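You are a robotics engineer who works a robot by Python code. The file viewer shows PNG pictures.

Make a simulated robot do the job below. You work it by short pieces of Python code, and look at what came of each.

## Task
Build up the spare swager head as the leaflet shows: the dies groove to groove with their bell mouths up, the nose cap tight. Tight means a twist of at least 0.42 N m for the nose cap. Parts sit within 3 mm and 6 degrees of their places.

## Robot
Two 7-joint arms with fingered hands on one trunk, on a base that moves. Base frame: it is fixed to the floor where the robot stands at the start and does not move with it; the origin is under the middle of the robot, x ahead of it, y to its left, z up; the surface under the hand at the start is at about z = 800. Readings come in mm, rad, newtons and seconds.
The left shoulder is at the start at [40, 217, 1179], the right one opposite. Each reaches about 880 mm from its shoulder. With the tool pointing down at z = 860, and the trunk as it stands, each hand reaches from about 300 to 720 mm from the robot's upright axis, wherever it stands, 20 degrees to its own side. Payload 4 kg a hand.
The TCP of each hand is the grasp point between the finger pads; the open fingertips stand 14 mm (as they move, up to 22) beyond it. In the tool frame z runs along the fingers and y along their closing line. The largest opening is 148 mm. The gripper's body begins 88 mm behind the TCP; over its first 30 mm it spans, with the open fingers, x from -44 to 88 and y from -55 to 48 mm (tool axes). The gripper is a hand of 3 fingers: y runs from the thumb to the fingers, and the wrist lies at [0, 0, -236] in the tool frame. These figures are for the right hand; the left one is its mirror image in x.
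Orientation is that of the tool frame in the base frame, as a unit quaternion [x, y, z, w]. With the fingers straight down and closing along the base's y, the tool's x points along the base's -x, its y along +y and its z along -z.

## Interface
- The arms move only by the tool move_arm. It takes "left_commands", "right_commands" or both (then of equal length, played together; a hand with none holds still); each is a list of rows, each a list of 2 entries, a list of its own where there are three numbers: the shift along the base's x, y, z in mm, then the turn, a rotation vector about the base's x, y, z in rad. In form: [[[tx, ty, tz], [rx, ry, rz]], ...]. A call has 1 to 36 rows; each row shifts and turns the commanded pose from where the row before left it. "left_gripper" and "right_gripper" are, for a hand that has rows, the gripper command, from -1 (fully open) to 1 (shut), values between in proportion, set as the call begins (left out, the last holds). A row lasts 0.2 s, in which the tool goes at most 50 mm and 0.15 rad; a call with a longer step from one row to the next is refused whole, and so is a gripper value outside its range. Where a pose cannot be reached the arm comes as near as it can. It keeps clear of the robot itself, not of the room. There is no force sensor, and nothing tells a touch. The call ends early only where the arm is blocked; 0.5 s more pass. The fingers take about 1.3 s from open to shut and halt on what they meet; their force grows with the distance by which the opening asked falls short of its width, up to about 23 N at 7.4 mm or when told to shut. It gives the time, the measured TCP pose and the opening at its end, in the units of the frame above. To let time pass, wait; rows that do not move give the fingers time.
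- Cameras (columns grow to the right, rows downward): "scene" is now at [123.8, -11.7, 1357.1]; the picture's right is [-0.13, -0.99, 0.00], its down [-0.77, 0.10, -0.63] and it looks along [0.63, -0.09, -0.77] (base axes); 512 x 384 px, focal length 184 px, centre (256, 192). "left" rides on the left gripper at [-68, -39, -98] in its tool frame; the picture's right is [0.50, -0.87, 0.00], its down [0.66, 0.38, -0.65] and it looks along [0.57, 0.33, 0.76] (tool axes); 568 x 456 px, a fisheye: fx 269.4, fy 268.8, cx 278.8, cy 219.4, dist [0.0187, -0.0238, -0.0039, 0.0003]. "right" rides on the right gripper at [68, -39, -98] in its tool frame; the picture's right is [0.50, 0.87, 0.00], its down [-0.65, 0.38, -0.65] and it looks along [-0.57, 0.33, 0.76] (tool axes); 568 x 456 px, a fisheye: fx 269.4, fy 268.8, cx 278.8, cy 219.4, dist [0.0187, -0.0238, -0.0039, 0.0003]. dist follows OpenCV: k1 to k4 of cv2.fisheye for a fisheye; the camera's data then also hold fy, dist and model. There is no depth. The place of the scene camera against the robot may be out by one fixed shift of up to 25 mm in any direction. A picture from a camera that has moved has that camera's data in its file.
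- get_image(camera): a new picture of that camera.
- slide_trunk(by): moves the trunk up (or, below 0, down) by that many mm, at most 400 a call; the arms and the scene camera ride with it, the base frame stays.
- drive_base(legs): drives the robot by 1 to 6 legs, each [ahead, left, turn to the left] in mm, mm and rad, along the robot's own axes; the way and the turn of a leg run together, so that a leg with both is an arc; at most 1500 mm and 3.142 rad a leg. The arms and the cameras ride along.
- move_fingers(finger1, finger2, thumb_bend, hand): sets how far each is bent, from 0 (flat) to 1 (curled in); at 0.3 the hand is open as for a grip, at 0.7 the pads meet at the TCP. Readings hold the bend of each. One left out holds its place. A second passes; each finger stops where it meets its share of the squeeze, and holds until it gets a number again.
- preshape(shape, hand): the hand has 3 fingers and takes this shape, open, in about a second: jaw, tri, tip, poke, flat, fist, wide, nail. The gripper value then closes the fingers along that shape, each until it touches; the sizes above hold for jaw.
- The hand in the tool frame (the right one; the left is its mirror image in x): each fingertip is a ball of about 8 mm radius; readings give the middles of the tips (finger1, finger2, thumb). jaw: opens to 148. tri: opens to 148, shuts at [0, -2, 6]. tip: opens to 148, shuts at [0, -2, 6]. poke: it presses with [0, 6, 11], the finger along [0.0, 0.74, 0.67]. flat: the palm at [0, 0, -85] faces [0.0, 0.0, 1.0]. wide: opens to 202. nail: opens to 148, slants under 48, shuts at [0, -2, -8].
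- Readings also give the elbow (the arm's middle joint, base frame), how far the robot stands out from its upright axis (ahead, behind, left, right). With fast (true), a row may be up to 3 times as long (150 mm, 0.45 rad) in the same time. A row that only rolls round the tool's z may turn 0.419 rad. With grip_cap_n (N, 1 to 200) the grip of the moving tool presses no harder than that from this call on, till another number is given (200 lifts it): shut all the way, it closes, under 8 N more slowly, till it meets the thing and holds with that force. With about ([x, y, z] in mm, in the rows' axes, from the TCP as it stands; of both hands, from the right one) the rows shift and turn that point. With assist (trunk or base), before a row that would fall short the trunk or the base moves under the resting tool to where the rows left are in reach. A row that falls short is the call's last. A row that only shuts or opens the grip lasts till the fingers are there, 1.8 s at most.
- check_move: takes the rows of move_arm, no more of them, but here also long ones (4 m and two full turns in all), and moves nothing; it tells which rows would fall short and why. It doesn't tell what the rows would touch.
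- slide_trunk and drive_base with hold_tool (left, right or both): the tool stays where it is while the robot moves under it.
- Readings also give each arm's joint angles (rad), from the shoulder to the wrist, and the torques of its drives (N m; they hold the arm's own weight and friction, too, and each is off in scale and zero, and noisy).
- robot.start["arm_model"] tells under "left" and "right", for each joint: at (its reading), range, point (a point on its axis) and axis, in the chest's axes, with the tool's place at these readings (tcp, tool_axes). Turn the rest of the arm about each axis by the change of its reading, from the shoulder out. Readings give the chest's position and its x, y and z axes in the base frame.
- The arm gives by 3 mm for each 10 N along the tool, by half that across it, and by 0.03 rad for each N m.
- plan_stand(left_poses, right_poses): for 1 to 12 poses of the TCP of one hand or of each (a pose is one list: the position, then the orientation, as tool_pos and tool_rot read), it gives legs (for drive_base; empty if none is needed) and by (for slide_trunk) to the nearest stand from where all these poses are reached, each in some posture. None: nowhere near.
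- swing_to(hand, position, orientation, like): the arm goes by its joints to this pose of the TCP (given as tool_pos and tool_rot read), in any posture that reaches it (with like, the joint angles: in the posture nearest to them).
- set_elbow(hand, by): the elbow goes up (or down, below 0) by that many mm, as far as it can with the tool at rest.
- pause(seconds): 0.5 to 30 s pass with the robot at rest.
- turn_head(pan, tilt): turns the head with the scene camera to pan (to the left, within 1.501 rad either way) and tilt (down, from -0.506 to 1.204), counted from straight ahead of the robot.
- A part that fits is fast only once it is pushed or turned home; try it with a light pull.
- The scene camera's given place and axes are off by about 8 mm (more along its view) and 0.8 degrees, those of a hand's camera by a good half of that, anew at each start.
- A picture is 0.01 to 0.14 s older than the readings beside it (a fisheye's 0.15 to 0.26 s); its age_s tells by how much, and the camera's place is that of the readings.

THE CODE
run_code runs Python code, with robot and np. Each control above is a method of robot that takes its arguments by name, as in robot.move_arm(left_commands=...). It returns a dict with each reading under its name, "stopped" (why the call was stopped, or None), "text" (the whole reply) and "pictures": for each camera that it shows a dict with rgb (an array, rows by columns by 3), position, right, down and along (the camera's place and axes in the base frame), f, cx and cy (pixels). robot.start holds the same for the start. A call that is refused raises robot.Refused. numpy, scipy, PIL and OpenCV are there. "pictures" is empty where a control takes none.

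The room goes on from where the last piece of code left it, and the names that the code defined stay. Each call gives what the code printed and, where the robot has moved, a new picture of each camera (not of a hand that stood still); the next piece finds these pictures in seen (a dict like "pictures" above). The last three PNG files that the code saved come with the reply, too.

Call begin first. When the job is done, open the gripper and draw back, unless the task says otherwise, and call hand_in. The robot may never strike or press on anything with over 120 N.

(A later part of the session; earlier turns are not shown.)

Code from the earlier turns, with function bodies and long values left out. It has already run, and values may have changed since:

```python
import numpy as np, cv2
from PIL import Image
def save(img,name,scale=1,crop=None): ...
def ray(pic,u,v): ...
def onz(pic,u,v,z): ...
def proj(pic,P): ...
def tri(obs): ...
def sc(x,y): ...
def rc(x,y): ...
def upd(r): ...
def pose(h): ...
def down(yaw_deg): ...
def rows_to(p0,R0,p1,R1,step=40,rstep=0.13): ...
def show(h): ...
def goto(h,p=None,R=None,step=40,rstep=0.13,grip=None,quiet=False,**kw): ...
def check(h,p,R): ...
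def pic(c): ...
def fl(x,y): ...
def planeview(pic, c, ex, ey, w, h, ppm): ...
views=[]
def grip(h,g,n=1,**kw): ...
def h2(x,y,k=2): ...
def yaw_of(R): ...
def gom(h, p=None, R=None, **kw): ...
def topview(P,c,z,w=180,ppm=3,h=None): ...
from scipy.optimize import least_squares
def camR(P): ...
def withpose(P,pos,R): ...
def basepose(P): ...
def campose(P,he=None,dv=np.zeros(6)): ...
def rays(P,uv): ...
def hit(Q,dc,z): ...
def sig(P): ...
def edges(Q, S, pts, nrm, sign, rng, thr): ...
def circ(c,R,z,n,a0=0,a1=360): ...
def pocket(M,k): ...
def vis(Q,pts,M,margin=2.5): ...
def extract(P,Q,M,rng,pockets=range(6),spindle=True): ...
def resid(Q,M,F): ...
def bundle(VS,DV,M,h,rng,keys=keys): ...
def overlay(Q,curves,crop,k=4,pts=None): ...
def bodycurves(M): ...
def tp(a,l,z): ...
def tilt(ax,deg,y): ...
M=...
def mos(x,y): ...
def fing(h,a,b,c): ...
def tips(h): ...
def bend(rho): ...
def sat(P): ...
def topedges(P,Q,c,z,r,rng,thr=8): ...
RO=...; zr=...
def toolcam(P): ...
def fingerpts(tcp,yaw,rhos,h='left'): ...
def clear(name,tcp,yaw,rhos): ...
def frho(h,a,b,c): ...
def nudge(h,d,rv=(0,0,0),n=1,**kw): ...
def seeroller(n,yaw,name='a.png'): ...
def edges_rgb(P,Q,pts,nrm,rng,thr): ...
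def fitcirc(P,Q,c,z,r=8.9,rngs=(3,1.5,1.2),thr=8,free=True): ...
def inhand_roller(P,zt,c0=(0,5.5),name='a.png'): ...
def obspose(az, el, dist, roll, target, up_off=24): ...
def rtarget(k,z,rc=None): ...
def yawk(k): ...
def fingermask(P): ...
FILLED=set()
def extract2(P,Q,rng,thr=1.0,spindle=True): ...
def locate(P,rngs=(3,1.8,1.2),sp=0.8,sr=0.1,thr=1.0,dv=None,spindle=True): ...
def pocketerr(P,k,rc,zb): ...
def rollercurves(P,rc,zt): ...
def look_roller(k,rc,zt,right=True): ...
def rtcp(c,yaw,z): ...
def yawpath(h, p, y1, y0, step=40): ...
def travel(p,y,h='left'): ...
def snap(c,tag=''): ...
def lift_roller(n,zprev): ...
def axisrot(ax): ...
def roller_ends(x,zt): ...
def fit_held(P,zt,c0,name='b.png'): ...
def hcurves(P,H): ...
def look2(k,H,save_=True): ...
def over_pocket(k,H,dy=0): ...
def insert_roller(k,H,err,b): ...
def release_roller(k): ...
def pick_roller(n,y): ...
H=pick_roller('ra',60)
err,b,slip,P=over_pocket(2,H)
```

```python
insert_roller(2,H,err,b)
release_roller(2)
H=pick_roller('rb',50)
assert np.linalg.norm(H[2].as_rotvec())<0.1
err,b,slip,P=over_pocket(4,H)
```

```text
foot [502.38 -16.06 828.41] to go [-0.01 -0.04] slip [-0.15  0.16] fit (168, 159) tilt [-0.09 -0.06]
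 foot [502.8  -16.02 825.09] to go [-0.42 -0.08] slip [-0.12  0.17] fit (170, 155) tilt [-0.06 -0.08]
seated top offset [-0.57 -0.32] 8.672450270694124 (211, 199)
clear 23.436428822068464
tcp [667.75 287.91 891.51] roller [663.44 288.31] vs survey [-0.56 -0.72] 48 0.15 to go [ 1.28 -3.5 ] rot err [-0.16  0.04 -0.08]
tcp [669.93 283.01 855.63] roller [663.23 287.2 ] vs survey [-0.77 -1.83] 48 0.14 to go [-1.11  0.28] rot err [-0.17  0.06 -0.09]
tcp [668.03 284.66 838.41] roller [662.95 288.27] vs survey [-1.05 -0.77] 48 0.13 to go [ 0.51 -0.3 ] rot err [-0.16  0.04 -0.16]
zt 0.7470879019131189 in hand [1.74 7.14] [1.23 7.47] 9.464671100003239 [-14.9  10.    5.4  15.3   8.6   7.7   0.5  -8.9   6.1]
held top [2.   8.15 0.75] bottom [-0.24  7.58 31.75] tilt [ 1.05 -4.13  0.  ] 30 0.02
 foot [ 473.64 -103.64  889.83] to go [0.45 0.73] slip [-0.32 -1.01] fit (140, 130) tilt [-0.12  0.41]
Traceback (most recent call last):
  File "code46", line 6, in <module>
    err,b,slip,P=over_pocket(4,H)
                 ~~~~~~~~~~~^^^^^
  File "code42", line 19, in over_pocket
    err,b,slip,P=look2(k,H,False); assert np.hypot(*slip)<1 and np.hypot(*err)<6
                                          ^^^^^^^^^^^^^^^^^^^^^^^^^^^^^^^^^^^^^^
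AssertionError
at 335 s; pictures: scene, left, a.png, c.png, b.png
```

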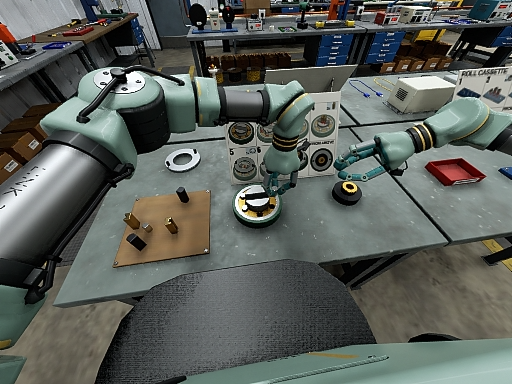

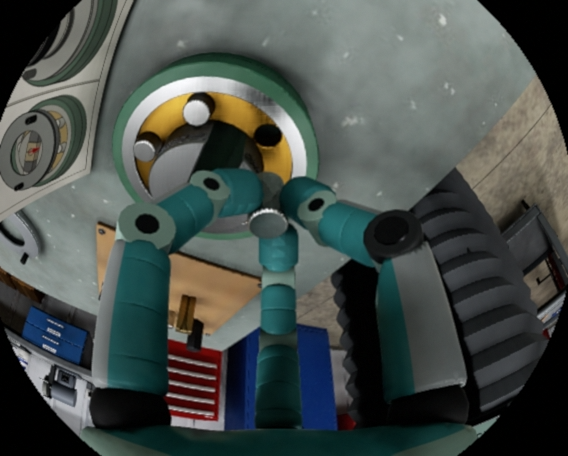

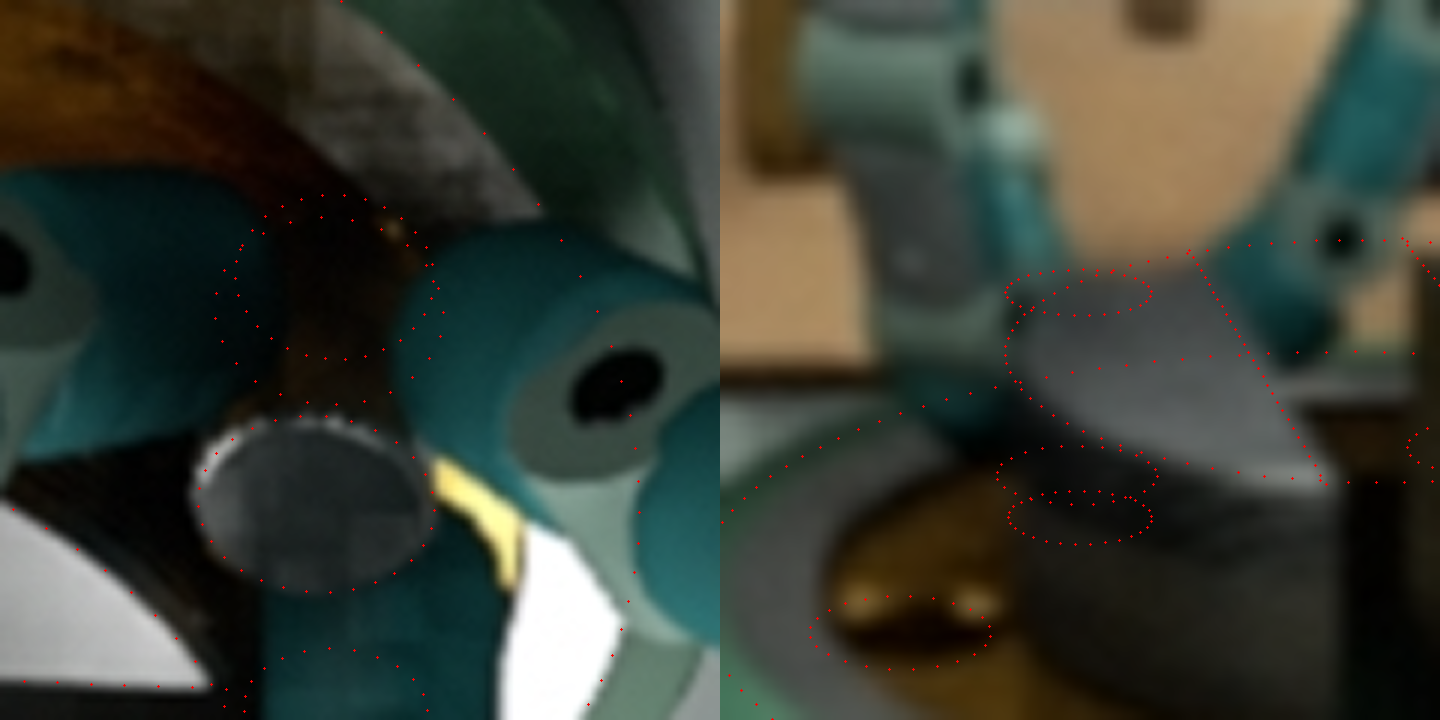

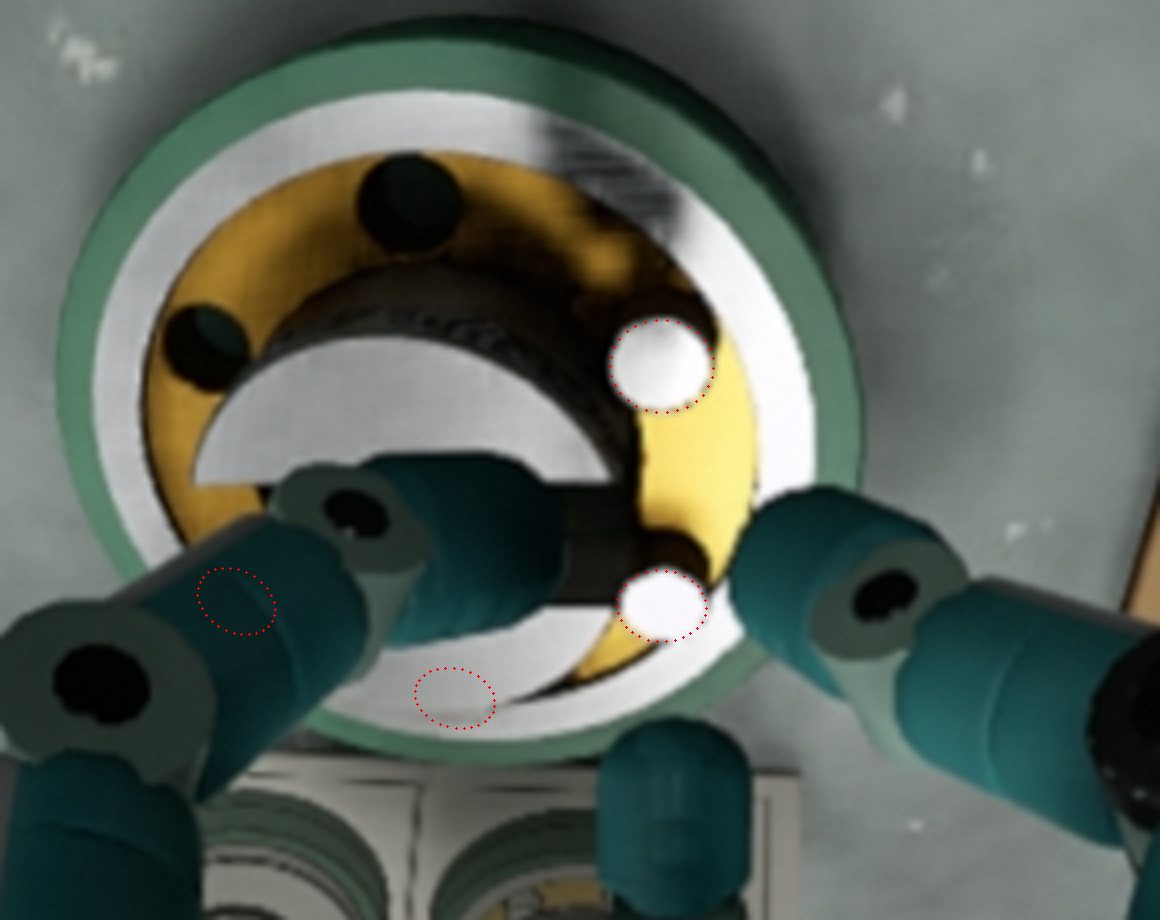

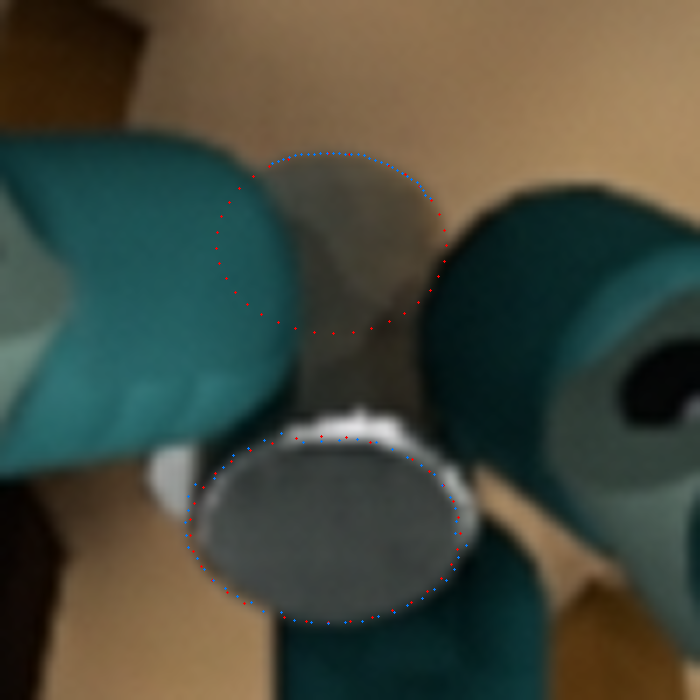

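```python
def fit_held(P,zt,c0,name='b.png'):
    Qt=toolcam(P); x=np.array([*c0,*c0],float)
    for rt,rb in ((1.6,3.0),(1.2,1.8),(1.0,1.2)):
        t,b,A=roller_ends(x,zt)
        p,n=circ((0,0),8.9,0,48); Ut,_=edges(Qt,sig(P)['R'],t+A.apply(p),A.apply(n),-1,rt,5)
        p,n=circ((0,0),9,0,30,210-28,210+62); Ub,_=edges_rgb(P,Qt,b+A.apply(p),A.apply(n),rb,2.5)
        dt,db=rays(P,Ut),rays(P,Ub); Rm=np.array([Qt['right'],Qt['down'],Qt['along']]); o=Qt['position']
        def f(x):
            t,b,A=roller_ends(x,zt); ax=A.apply([0,0,1.]); out=[]
            for c,dc,r in ((t,dt,9.0),(b,db,9.0)):
                d=dc@Rm; X=o+d*(((c-o)@ax)/(d@ax))[:,None]; out.append(np.linalg.norm(X-c,axis=1)-r)
            return np.r_[np.concatenate(out),0.05*(x[2:]-x[:2])]
        so=least_squares(f,x,loss='cauchy',f_scale=0.3); x=so.x
    t,b,A=roller_ends(x,zt); p=circ((0,0),9,0,36)[0]
    if name: Image.fromarray(overlay(Qt,[t+A.apply(p),b+A.apply(p)],(220,150,320,250),7,np.vstack([Ut,Ub]))).save(name)
    print('held top',t,'bottom',b,'tilt',np.degrees(A.as_rotvec()),len(Ub),np.median(abs(so.fun[len(Ut):-2])).round(2))
    return t,b,A
def inhand_roller(P,zt,c0=(0,5.5),name=None):
    Qt=toolcam(P); x=np.array(c0,float)
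    for rng in (2.5,1.3):
        p,n=circ(x,9,zt,48); U,_=edges(Qt,sig(P)['R'],p,n,-1,rng,5); X=hit(Qt,rays(P,U),zt)
        so=least_squares(lambda x:np.linalg.norm(X-x,axis=1)-9.0,x,loss='cauchy',f_scale=0.3); x=so.x
    return x,9.0,np.median(abs(so.fun))
Pl=[v for v in views if v['cam']=='left'][-2]
H=fit_held(Pl,0.1,[0.9,6.8]); _=fit_held(views[-1],0.1,[0.9,6.8],'c.png')
```

```text
held top [1.26 6.66 0.1 ] bottom [-0.41  7.58 31.1 ] tilt [-1.71 -3.09  0.  ] 30 0.01
held top [0.81 6.55 0.1 ] bottom [-0.5   7.64 31.1 ] tilt [-2.01 -2.42  0.  ] 30 0.02
at 335 s; pictures: b.png, c.png
```

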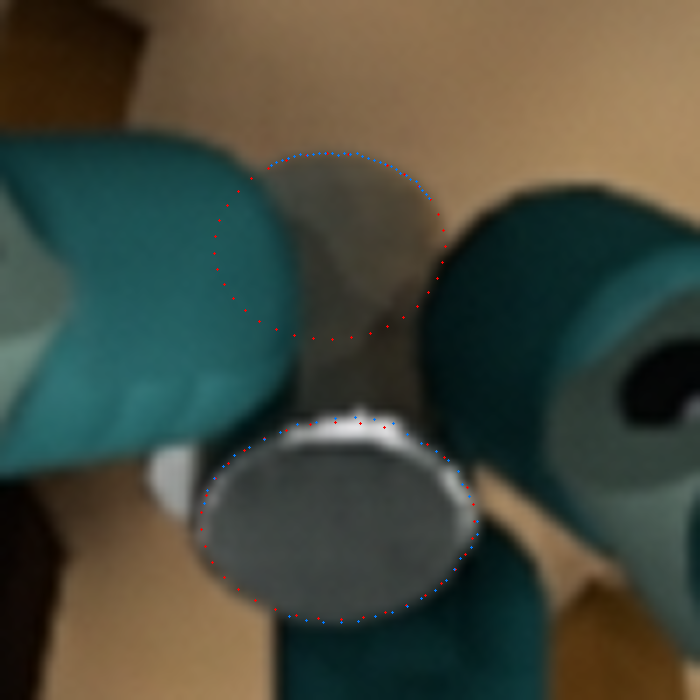

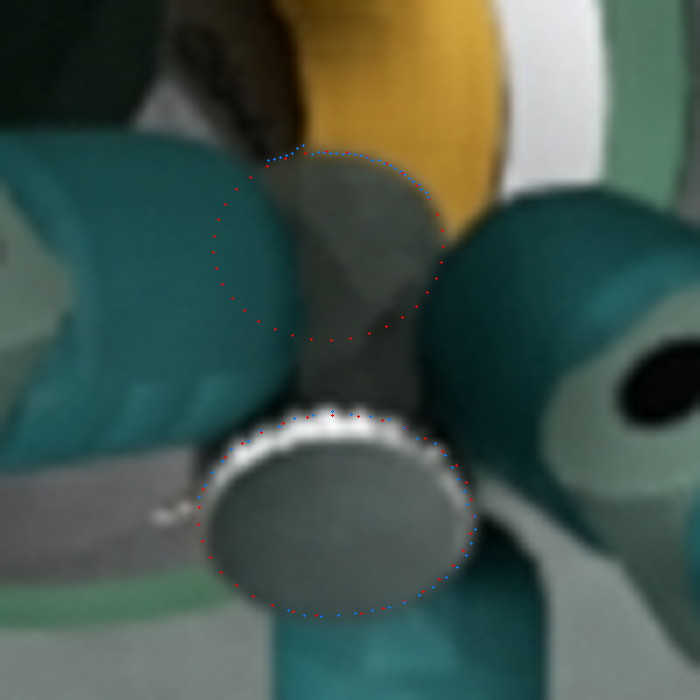

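```python
H=roller_ends([1.0,6.7,-0.45,7.6],0.1)
err,b,slip,P=over_pocket(4,H)
```

```text
foot [ 473.89 -105.    890.21] to go [0.2  2.09] slip [-0.15 -0.24] fit (146, 128) tilt [ 0.02 -0.3 ]
 foot [ 474.68 -102.16  868.64] to go [-0.59 -0.75] slip [-0.17 -0.16] fit (135, 126) tilt [ 0.01 -0.34]
 foot [ 473.42 -102.41  851.75] to go [ 0.67 -0.5 ] slip [-0.11  0.12] fit (128, 120) tilt [ 0.   -0.32]
 foot [ 474.47 -102.93  839.23] to go [-0.39  0.02] slip [-0.13  0.03] fit (107, 102) tilt [ 0.03 -0.36]
 foot [ 473.97 -102.55  836.5 ] to go [ 0.12 -0.36] slip [0.04 0.23] fit (111, 103) tilt [ 0.02 -0.27]
 foot [ 473.96 -102.64  836.52] to go [ 0.13 -0.27] slip [-0.    0.21] fit (109, 99) tilt [ 0.06 -0.29]
at 345 s; pictures: scene, left, a.png
```

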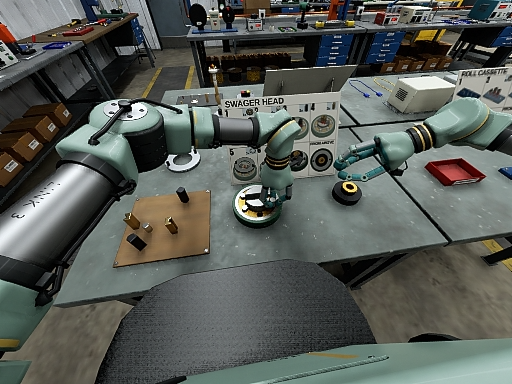

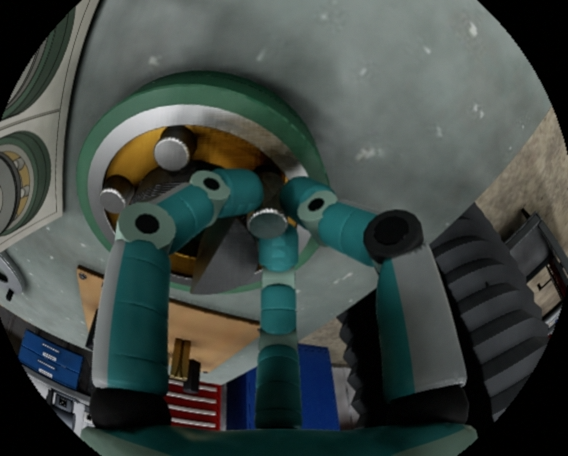

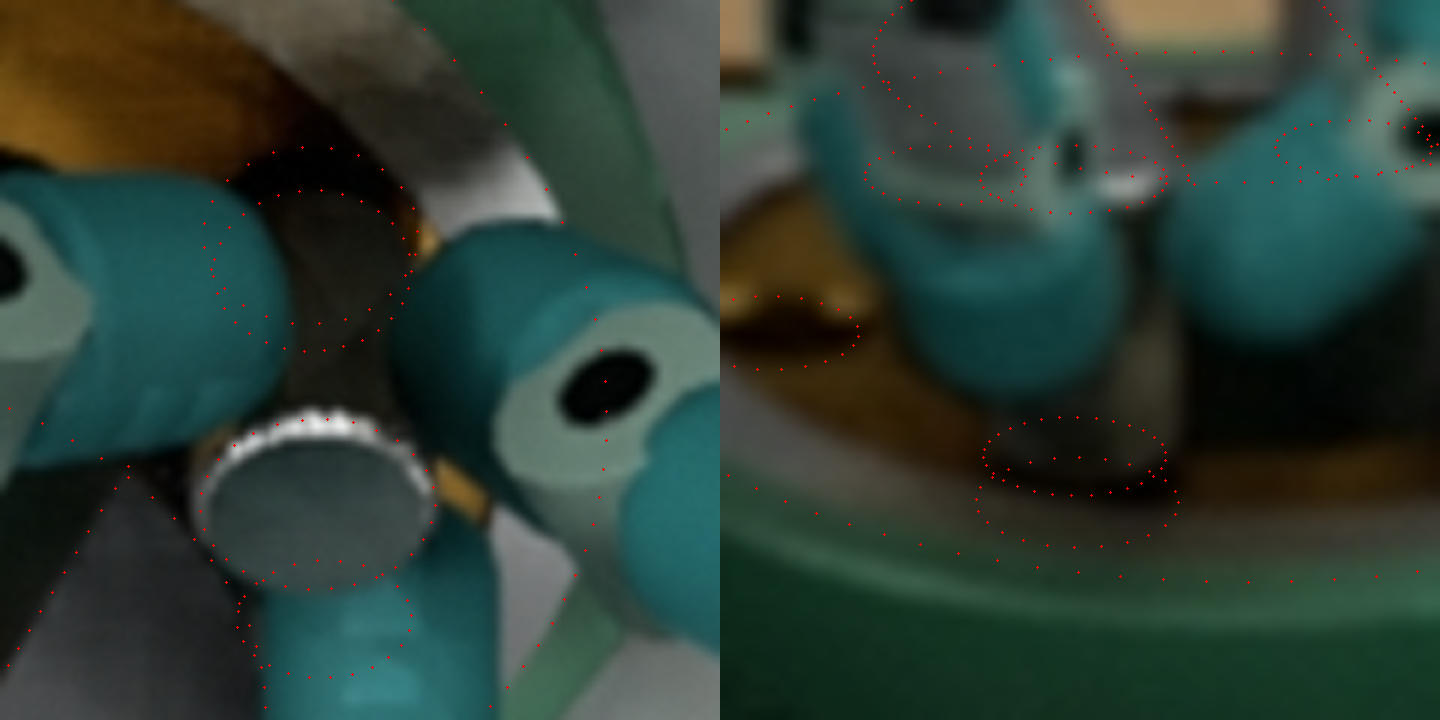

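```python
insert_roller(4,H,err,b)
release_roller(4)
print([(y,int(clear('rd',rtcp(RO['rd'],y,838),y,(25,25,15)))) for y in range(-70,130,10)])
```

```text
foot [ 474.19 -103.47  829.89] to go [-0.1   0.56] slip [0.06 0.13] fit (98, 88) tilt [-0.03 -0.36]
 foot [ 474.27 -103.07  824.  ] to go [-0.18  0.16] slip [ 0.01 -0.  ] fit (113, 100) tilt [ 0.01 -0.33]
seated top offset [ 0.33 -1.25] 8.856143359108646 (177, 166)
[(-70, 7), (-60, 13), (-50, 8), (-40, 1), (-30, -6), (-20, -10), (-10, -10), (0, -10), (10, -10), (20, -10), (30, -10), (40, -10), (50, -4), (60, 2), (70, 7), (80, 5), (90, 4), (100, -3), (110, -10), (120, -10)]
at 352 s; pictures: scene, left, a.png, c.png
```

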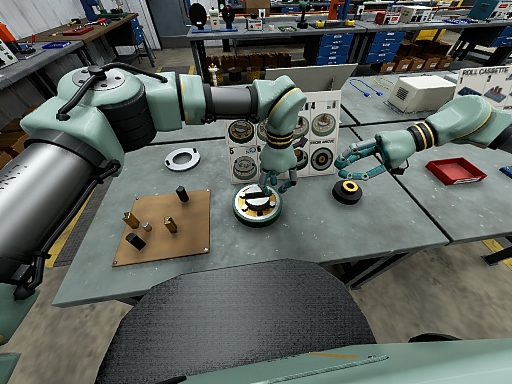

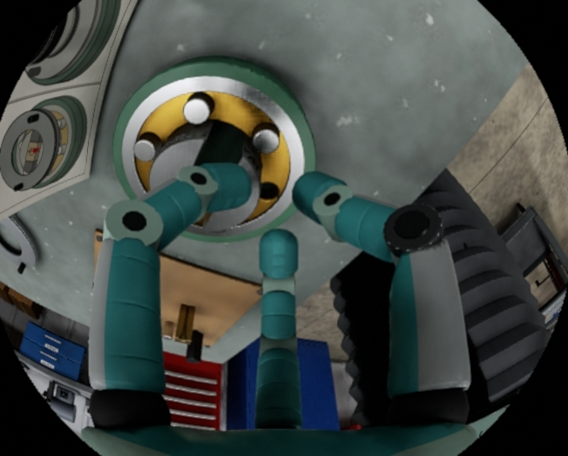

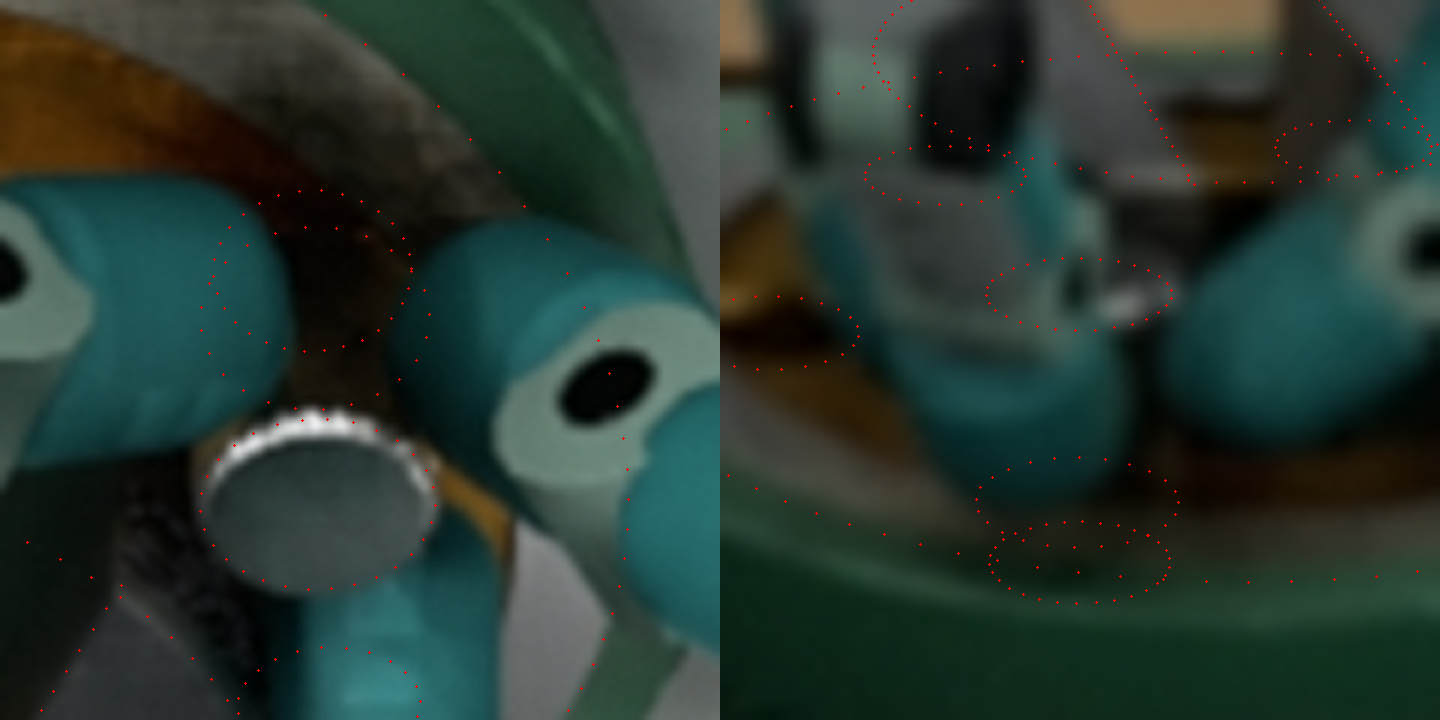

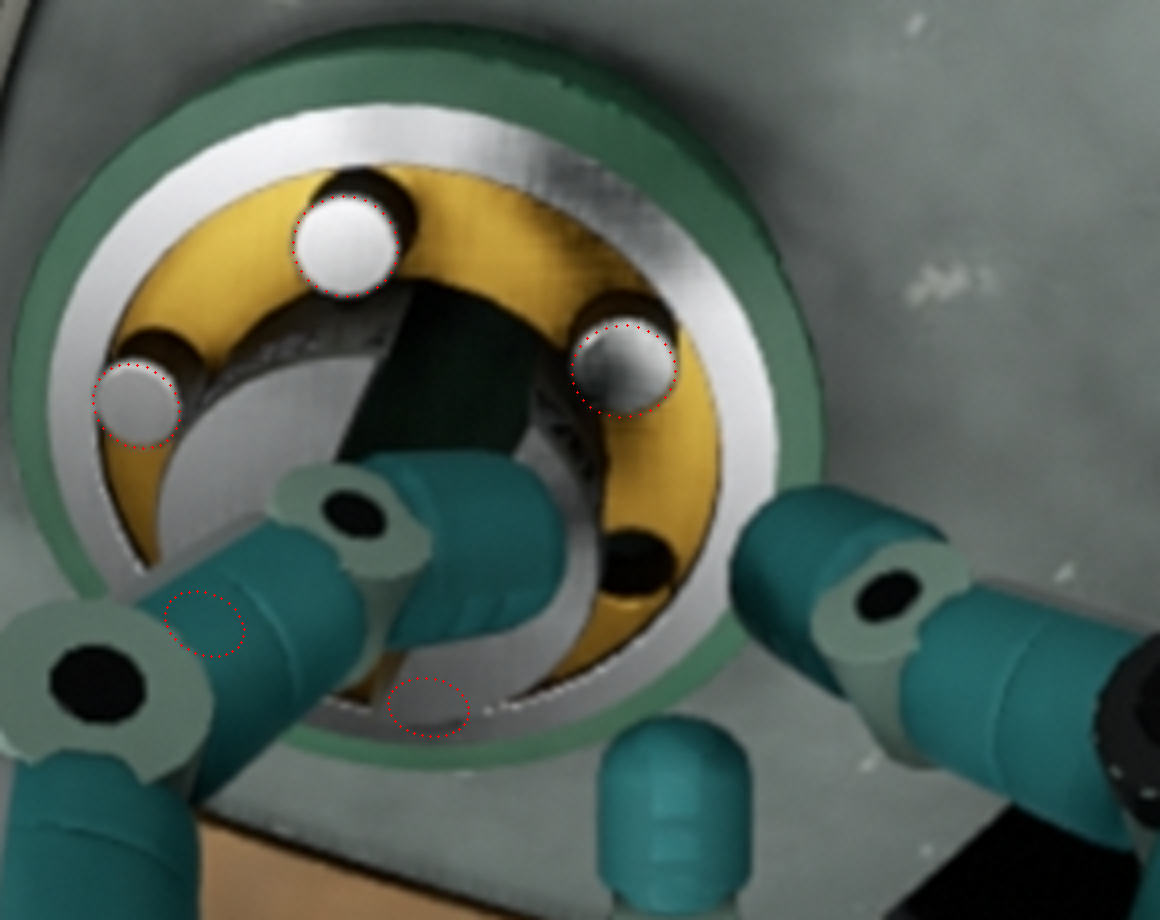

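```python
p0,R0_=pose('left')
a=rtcp(RO['rd'],-60,925); b_=rtcp(RO['rd'],-60,838); c_=np.array([*pocket(M,3),925]); d_=np.array([*pocket(M,3),853])
rows=rows_to(p0,R0_,a,down(-60),150,.4)+rows_to(a,down(-60),b_,down(-60),150,.4)+rows_to(b_,down(-60),a,down(-60),150,.4)+rows_to(a,down(-60),c_,down(-108),150,.4)+rows_to(c_,down(-108),d_,down(-108),150,.4)
r=robot.check_move(left_commands=rows); print(r['text'][:300])
assert 'every row' in r['text']
H=pick_roller('rd',-60)
assert np.linalg.norm(H[2].as_rotvec())<0.1
err,b,slip,P=over_pocket(3,H)
```

```text
every row is in reach
left fingertips at the last pose, as now bent (base frame): [[468.0, -75.0, 847.0], [481.0, -37.0, 847.0], [448.0, -48.0, 847.0]]
clear 13.849756534087831
tcp [578.85 280.01 891.11] roller [585.13 282.93] vs survey [0.09 0.15] 48 0.26 to go [ 0.69 -1.  ] rot err [0.01 0.07 0.04]
tcp [578.26 280.09 858.58] roller [585.45 284.19] vs survey [0.41 1.4 ] 47 0.16 to go [1.61 0.18] rot err [0.05 0.06 0.04]
Traceback (most recent call last):
  File "code50", line 7, in <module>
    H=pick_roller('rd',-60)
  File "code44", line 10, in pick_roller
    err,p,P=seeroller(n,y,None); assert np.hypot(*err)<4 and abs(fitcirc.r-9)<0.5
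                                        ^^^^^^^^^^^^^^^^^^^^^^^^^^^^^^^^^^^^^^^^^
AssertionError
at 359 s; pictures: scene, left
```

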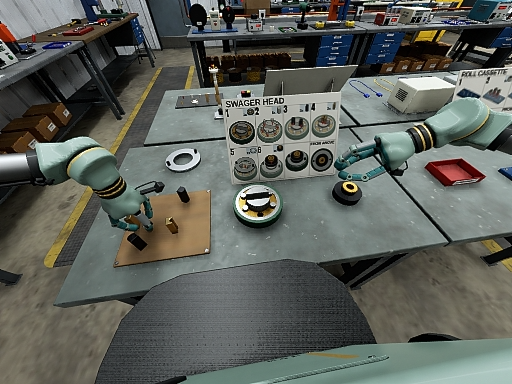

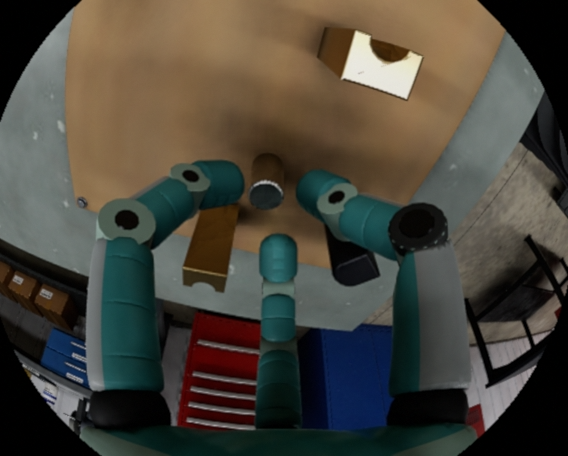

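```python
def seeroller(n,yaw,name='a.png'):
    P=snap('left'); Q=campose(P); c=RO[n].copy()
    for rng in (3,1.8):
        U=topedges(P,Q,c,zr,9.3,rng,3); X=hit(Q,rays(P,U),zr)
        so=least_squares(lambda x:np.linalg.norm(X-x,axis=1)-9.3,c,loss='cauchy',f_scale=0.4); c=so.x
    fitcirc.r=9.0; p,R=P['bp']; err=rtcp(c,yaw,0)[:2]-p[:2]
    print('tcp',p,'vs survey',c-RO[n],len(U),np.median(abs(so.fun)).round(2),'to go',err)
    if name: Image.fromarray(overlay(Q,[circ(c,9,z,30)[0] for z in (zr,806.5)],(180,110,380,300),4,U)).save(name)
    return err,p,P
n,y='rd',-60
err,p,P=seeroller(n,y); assert np.hypot(*err)<3
nudge('left',[*err,848-p[2]],n=3)
err,p,P=seeroller(n,y); assert np.hypot(*err)<3
nudge('left',[*err,838-p[2]],n=3)
for i in range(5):
    err,p,P=seeroller(n,y)
    if np.hypot(*err)<0.6 and abs(p[2]-837.8)<1.2: break
    nudge('left',[*err*0.85,(837.8-p[2])*0.6])
```

```text
tcp [578.25 280.14 858.68] vs survey [0.3  0.05] 40 0.11 to go [ 1.5  -1.23]
tcp [580.19 278.42 847.67] vs survey [0.66 0.57] 40 0.16 to go [-0.08  1.01]
tcp [580.19 279.42 837.82] vs survey [ 0.6  -0.97] 35 0.12 to go [-0.14 -1.53]
tcp [579.72 278.77 838.72] vs survey [ 0.3  -0.44] 35 0.1 to go [ 0.03 -0.35]
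at 363 s; pictures: scene, left, a.png
```

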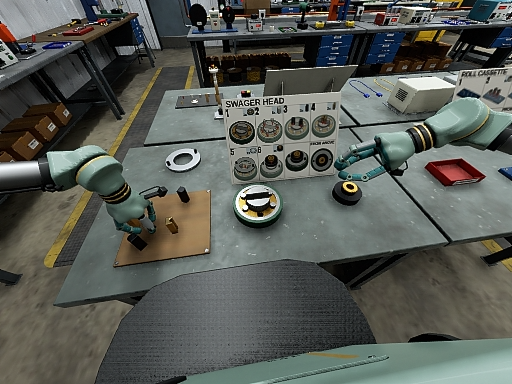

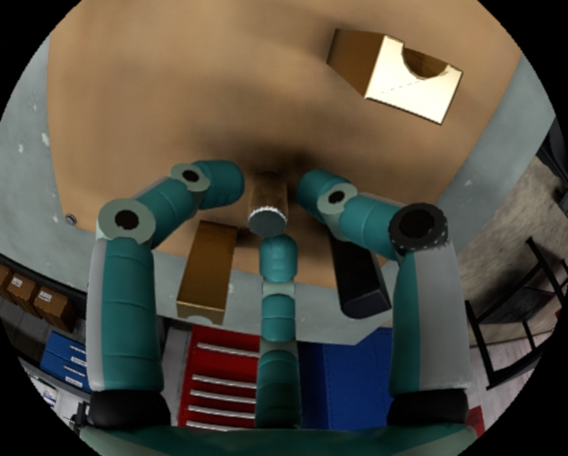

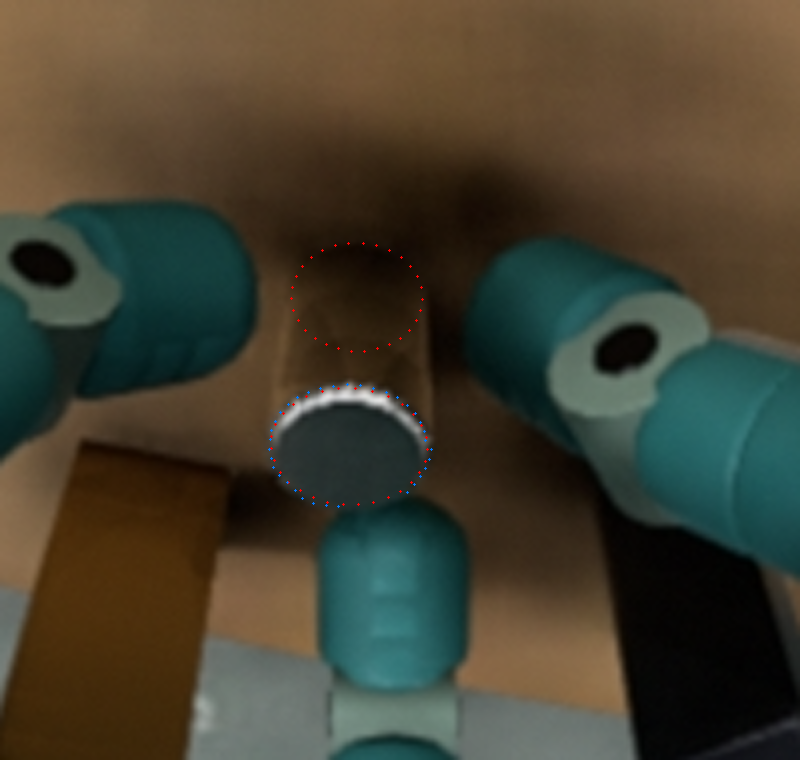

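```python
frho('left',20.5,20.5,12); frho('left',17.0,17.0,8.6)
c,zt=lift_roller('rd',838.3)
H=fit_held(views[-1],zt,c)
assert np.linalg.norm(H[2].as_rotvec())<0.1
err,b,slip,P=over_pocket(3,H)
```

```text
zt 0.8096774750781606 in hand [0.36 6.6 ] [-0.16  6.26] 9.0 [-15.    8.4   7.   15.1   9.1   6.6  -0.5 -10.    7.7]
held top [0.08 6.43 0.81] bottom [ 1.41  7.48 31.81] tilt [-1.93  2.46  0.  ] 30 0.01
 foot [463.75 -50.58 890.  ] to go [-0.58 -0.76] slip [0.34 0.73] fit (176, 151) tilt [0.04 0.12]
 foot [464.54 -53.04 868.3 ] to go [-1.37  1.7 ] slip [0.27 0.5 ] fit (154, 134) tilt [0.07 0.11]
 foot [463.03 -52.18 867.74] to go [0.14 0.84] slip [0.21 0.41] fit (156, 131) tilt [0.08 0.11]
 foot [462.35 -50.79 851.98] to go [ 0.82 -0.55] slip [0.22 0.34] fit (143, 135) tilt [0.08 0.09]
 foot [462.95 -51.71 840.44] to go [0.22 0.37] slip [0.15 0.28] fit (139, 129) tilt [0.09 0.09]
 foot [463.32 -51.56 836.52] to go [-0.15  0.23] slip [0.18 0.43] fit (136, 131) tilt [0.1  0.06]
 foot [463.42 -51.56 834.86] to go [-0.25  0.22] slip [0.29 0.71] fit (128, 125) tilt [0.08 0.07]
 foot [463.08 -51.16 835.44] to go [ 0.09 -0.18] slip [0.34 0.78] fit (137, 133) tilt [0.09 0.07]
at 382 s; pictures: scene, left, b.png, a.png
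```

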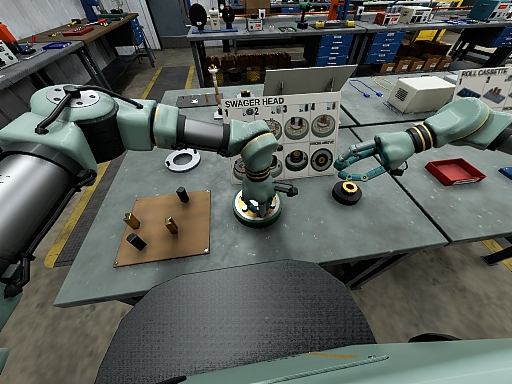

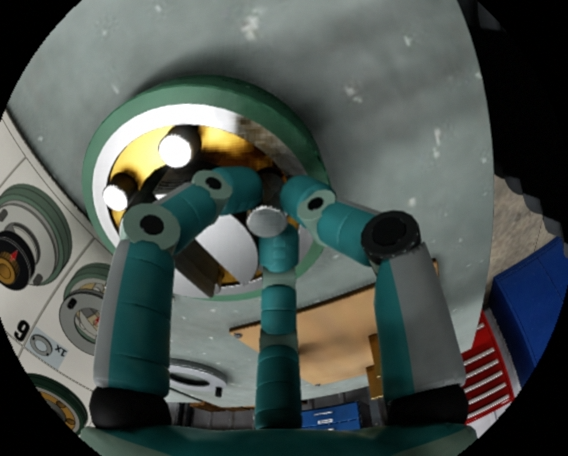

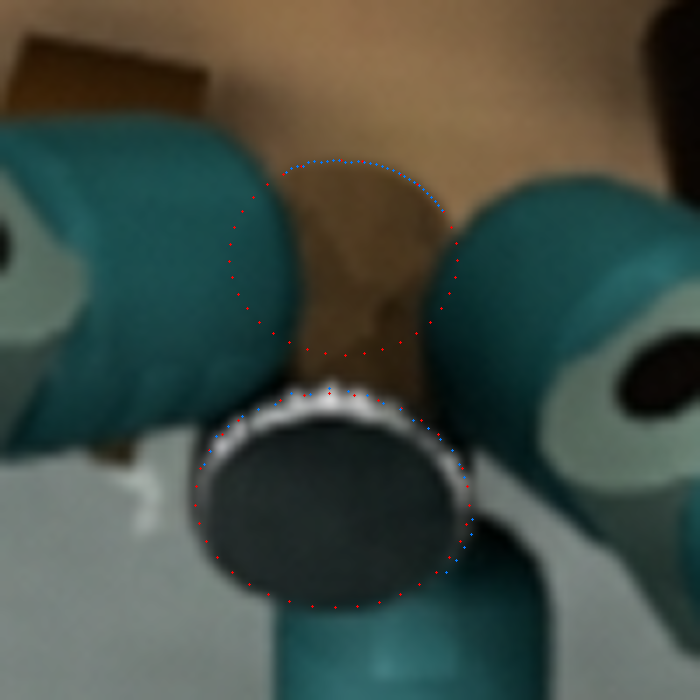

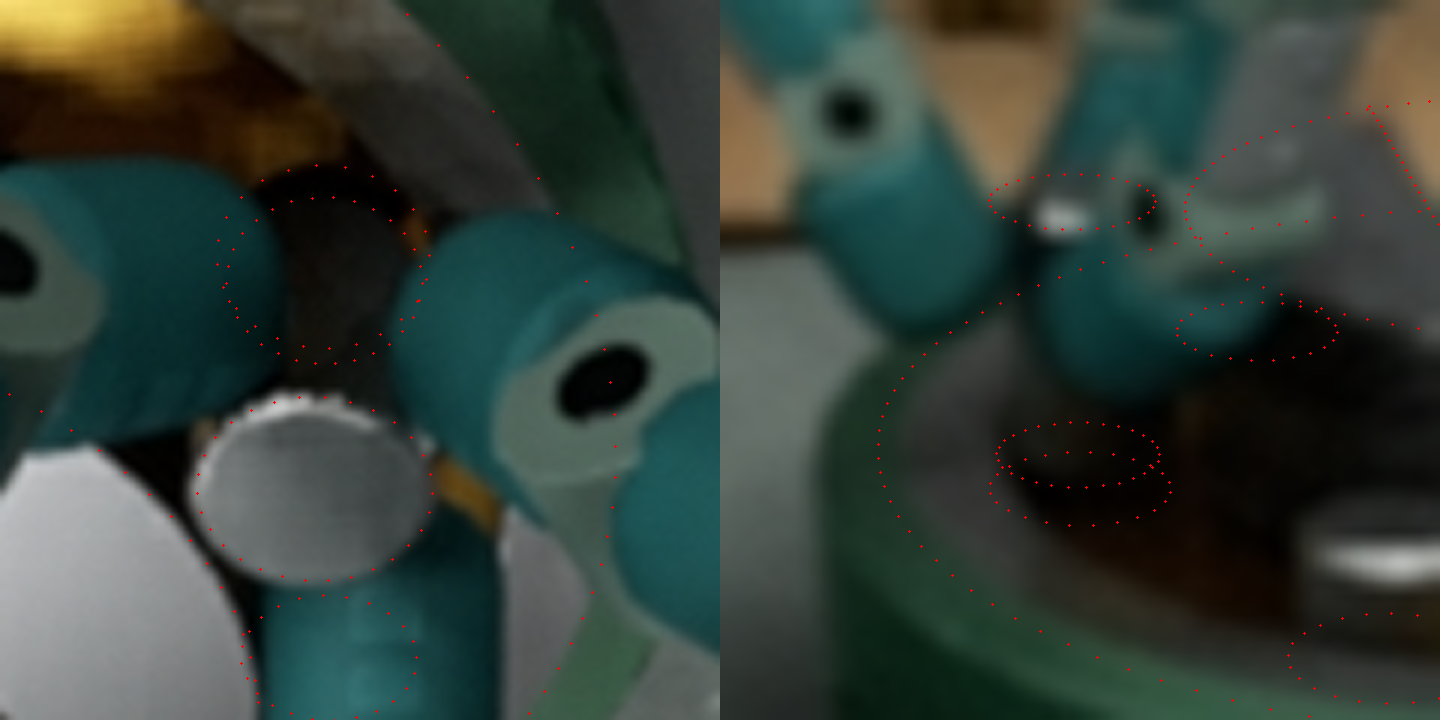

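```python
H=roller_ends([0.3,6.9,1.41,7.48],0.81)
insert_roller(3,H,err,b)
release_roller(3)
frho('left',60,60,60)
travel(tp(0,-40,960),100)
P=snap('left'); locate(P); print(P['fit'],P['dv'])
Image.fromarray(overlay(P['Q'],[circ(pocket(M,j),9,845.5,30)[0] for j in FILLED],(150,0,410,200),5)).save('c.png')
```

```text
foot [463.9  -50.69 829.33] to go [-0.72 -0.65] slip [0.24 0.34] fit (128, 124) tilt [-0.88 -0.06]
 foot [464.21 -51.09 823.35] to go [-1.03 -0.25] slip [0.11 0.2 ] fit (127, 120) tilt [-0.86 -0.04]
seated top offset [-0.33 -0.42] 8.826101443558407 (179, 163)
(248, 239) [ 0.33 -0.12  0.12 -0.03  0.06  0.01]
at 398 s; pictures: scene, left, a.png, c.png
```

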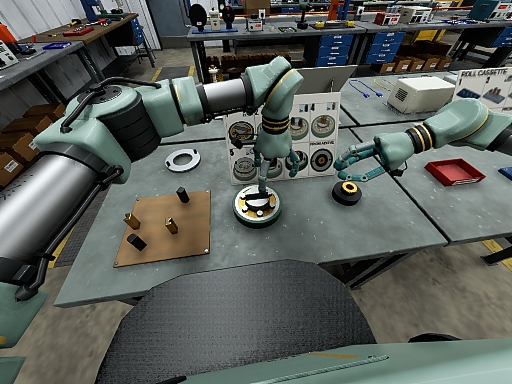

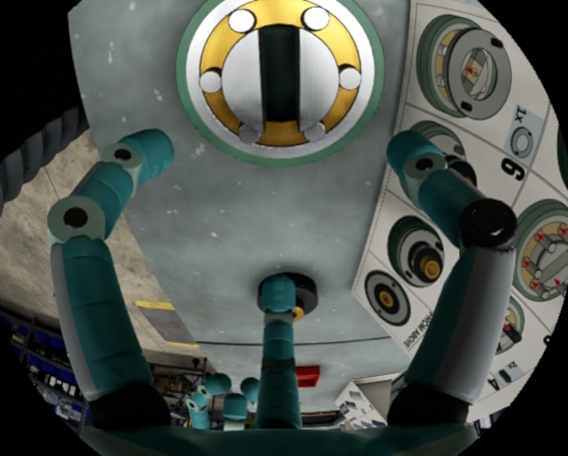

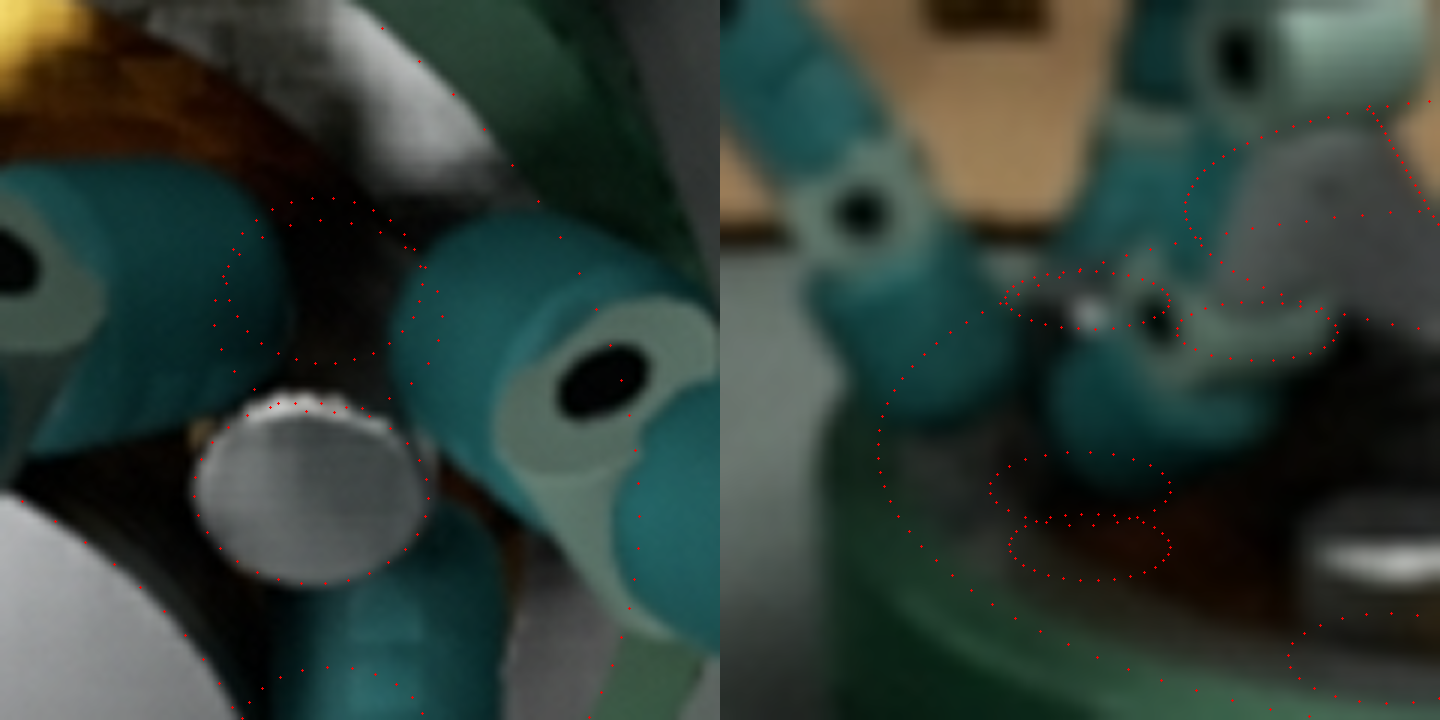

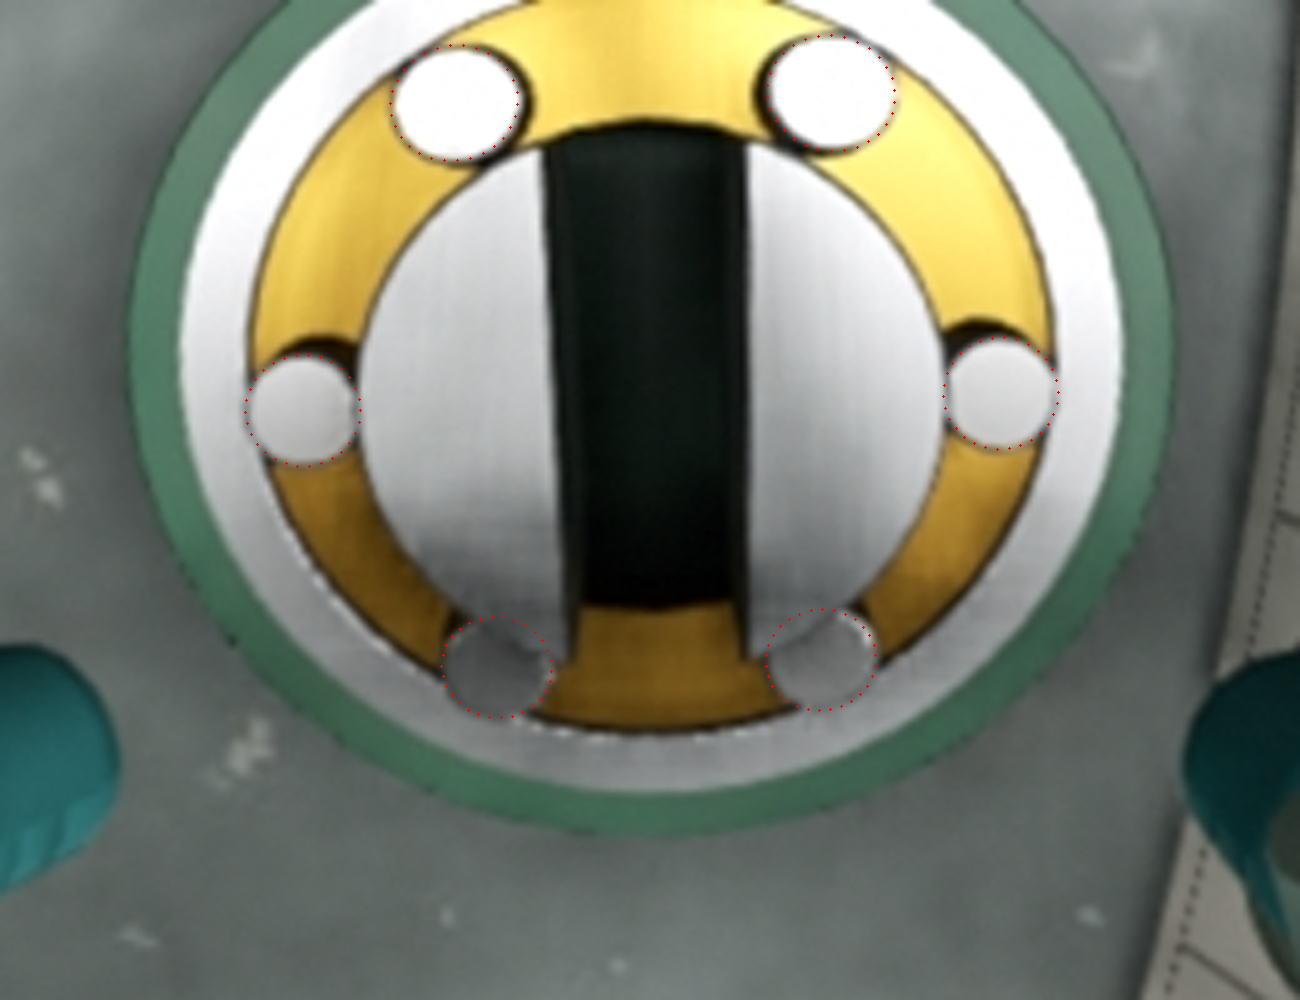

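```python
a_=np.radians(M['psi']); FW=np.array([np.cos(a_),np.sin(a_),0]); LF=np.array([-FW[1],FW[0],0]); Cb=np.array([M['cx'],M['cy'],0.])
def rel(p): q=np.asarray(p)-Cb; return np.array([q@FW,q@LF,q[2]])
def hp(a,l,z): return Cb+a*FW+l*LF+[0,0,z]
def px(x,y,crop,k): return (crop[0]+(x+.5)/k-.5,crop[1]+(y+.5)/k-.5)
for q in [(650,120),(655,608),(584,604),(731,600)]: print(rel(onz(P['Q'],*px(*q,(150,0),5),832.5)))
Pover=P
KV=[]
for xy,y,z in [((640,150),100,915),((560,230),-30,915),((560,300),40,915),((620,290),130,915),((600,200),190,915)]:
    travel([*xy,z+15],y); gom('left',[*xy,z],down(y),quiet=True)
    KV.append(snap('left','blocks'))
Image.fromarray(np.vstack([np.hstack([v['rgb'] for v in KV[:3]]),np.hstack([v['rgb'] for v in KV[3:]]+[KV[0]['rgb']*0])])).save('a.png')
```

```text
[  0.98  41.45 832.5 ]
[ -0.34 -40.87 832.5 ]
[-12.26 -39.76 832.5 ]
[ 12.48 -39.64 832.5 ]
at 420 s; pictures: scene, left, a.png
```

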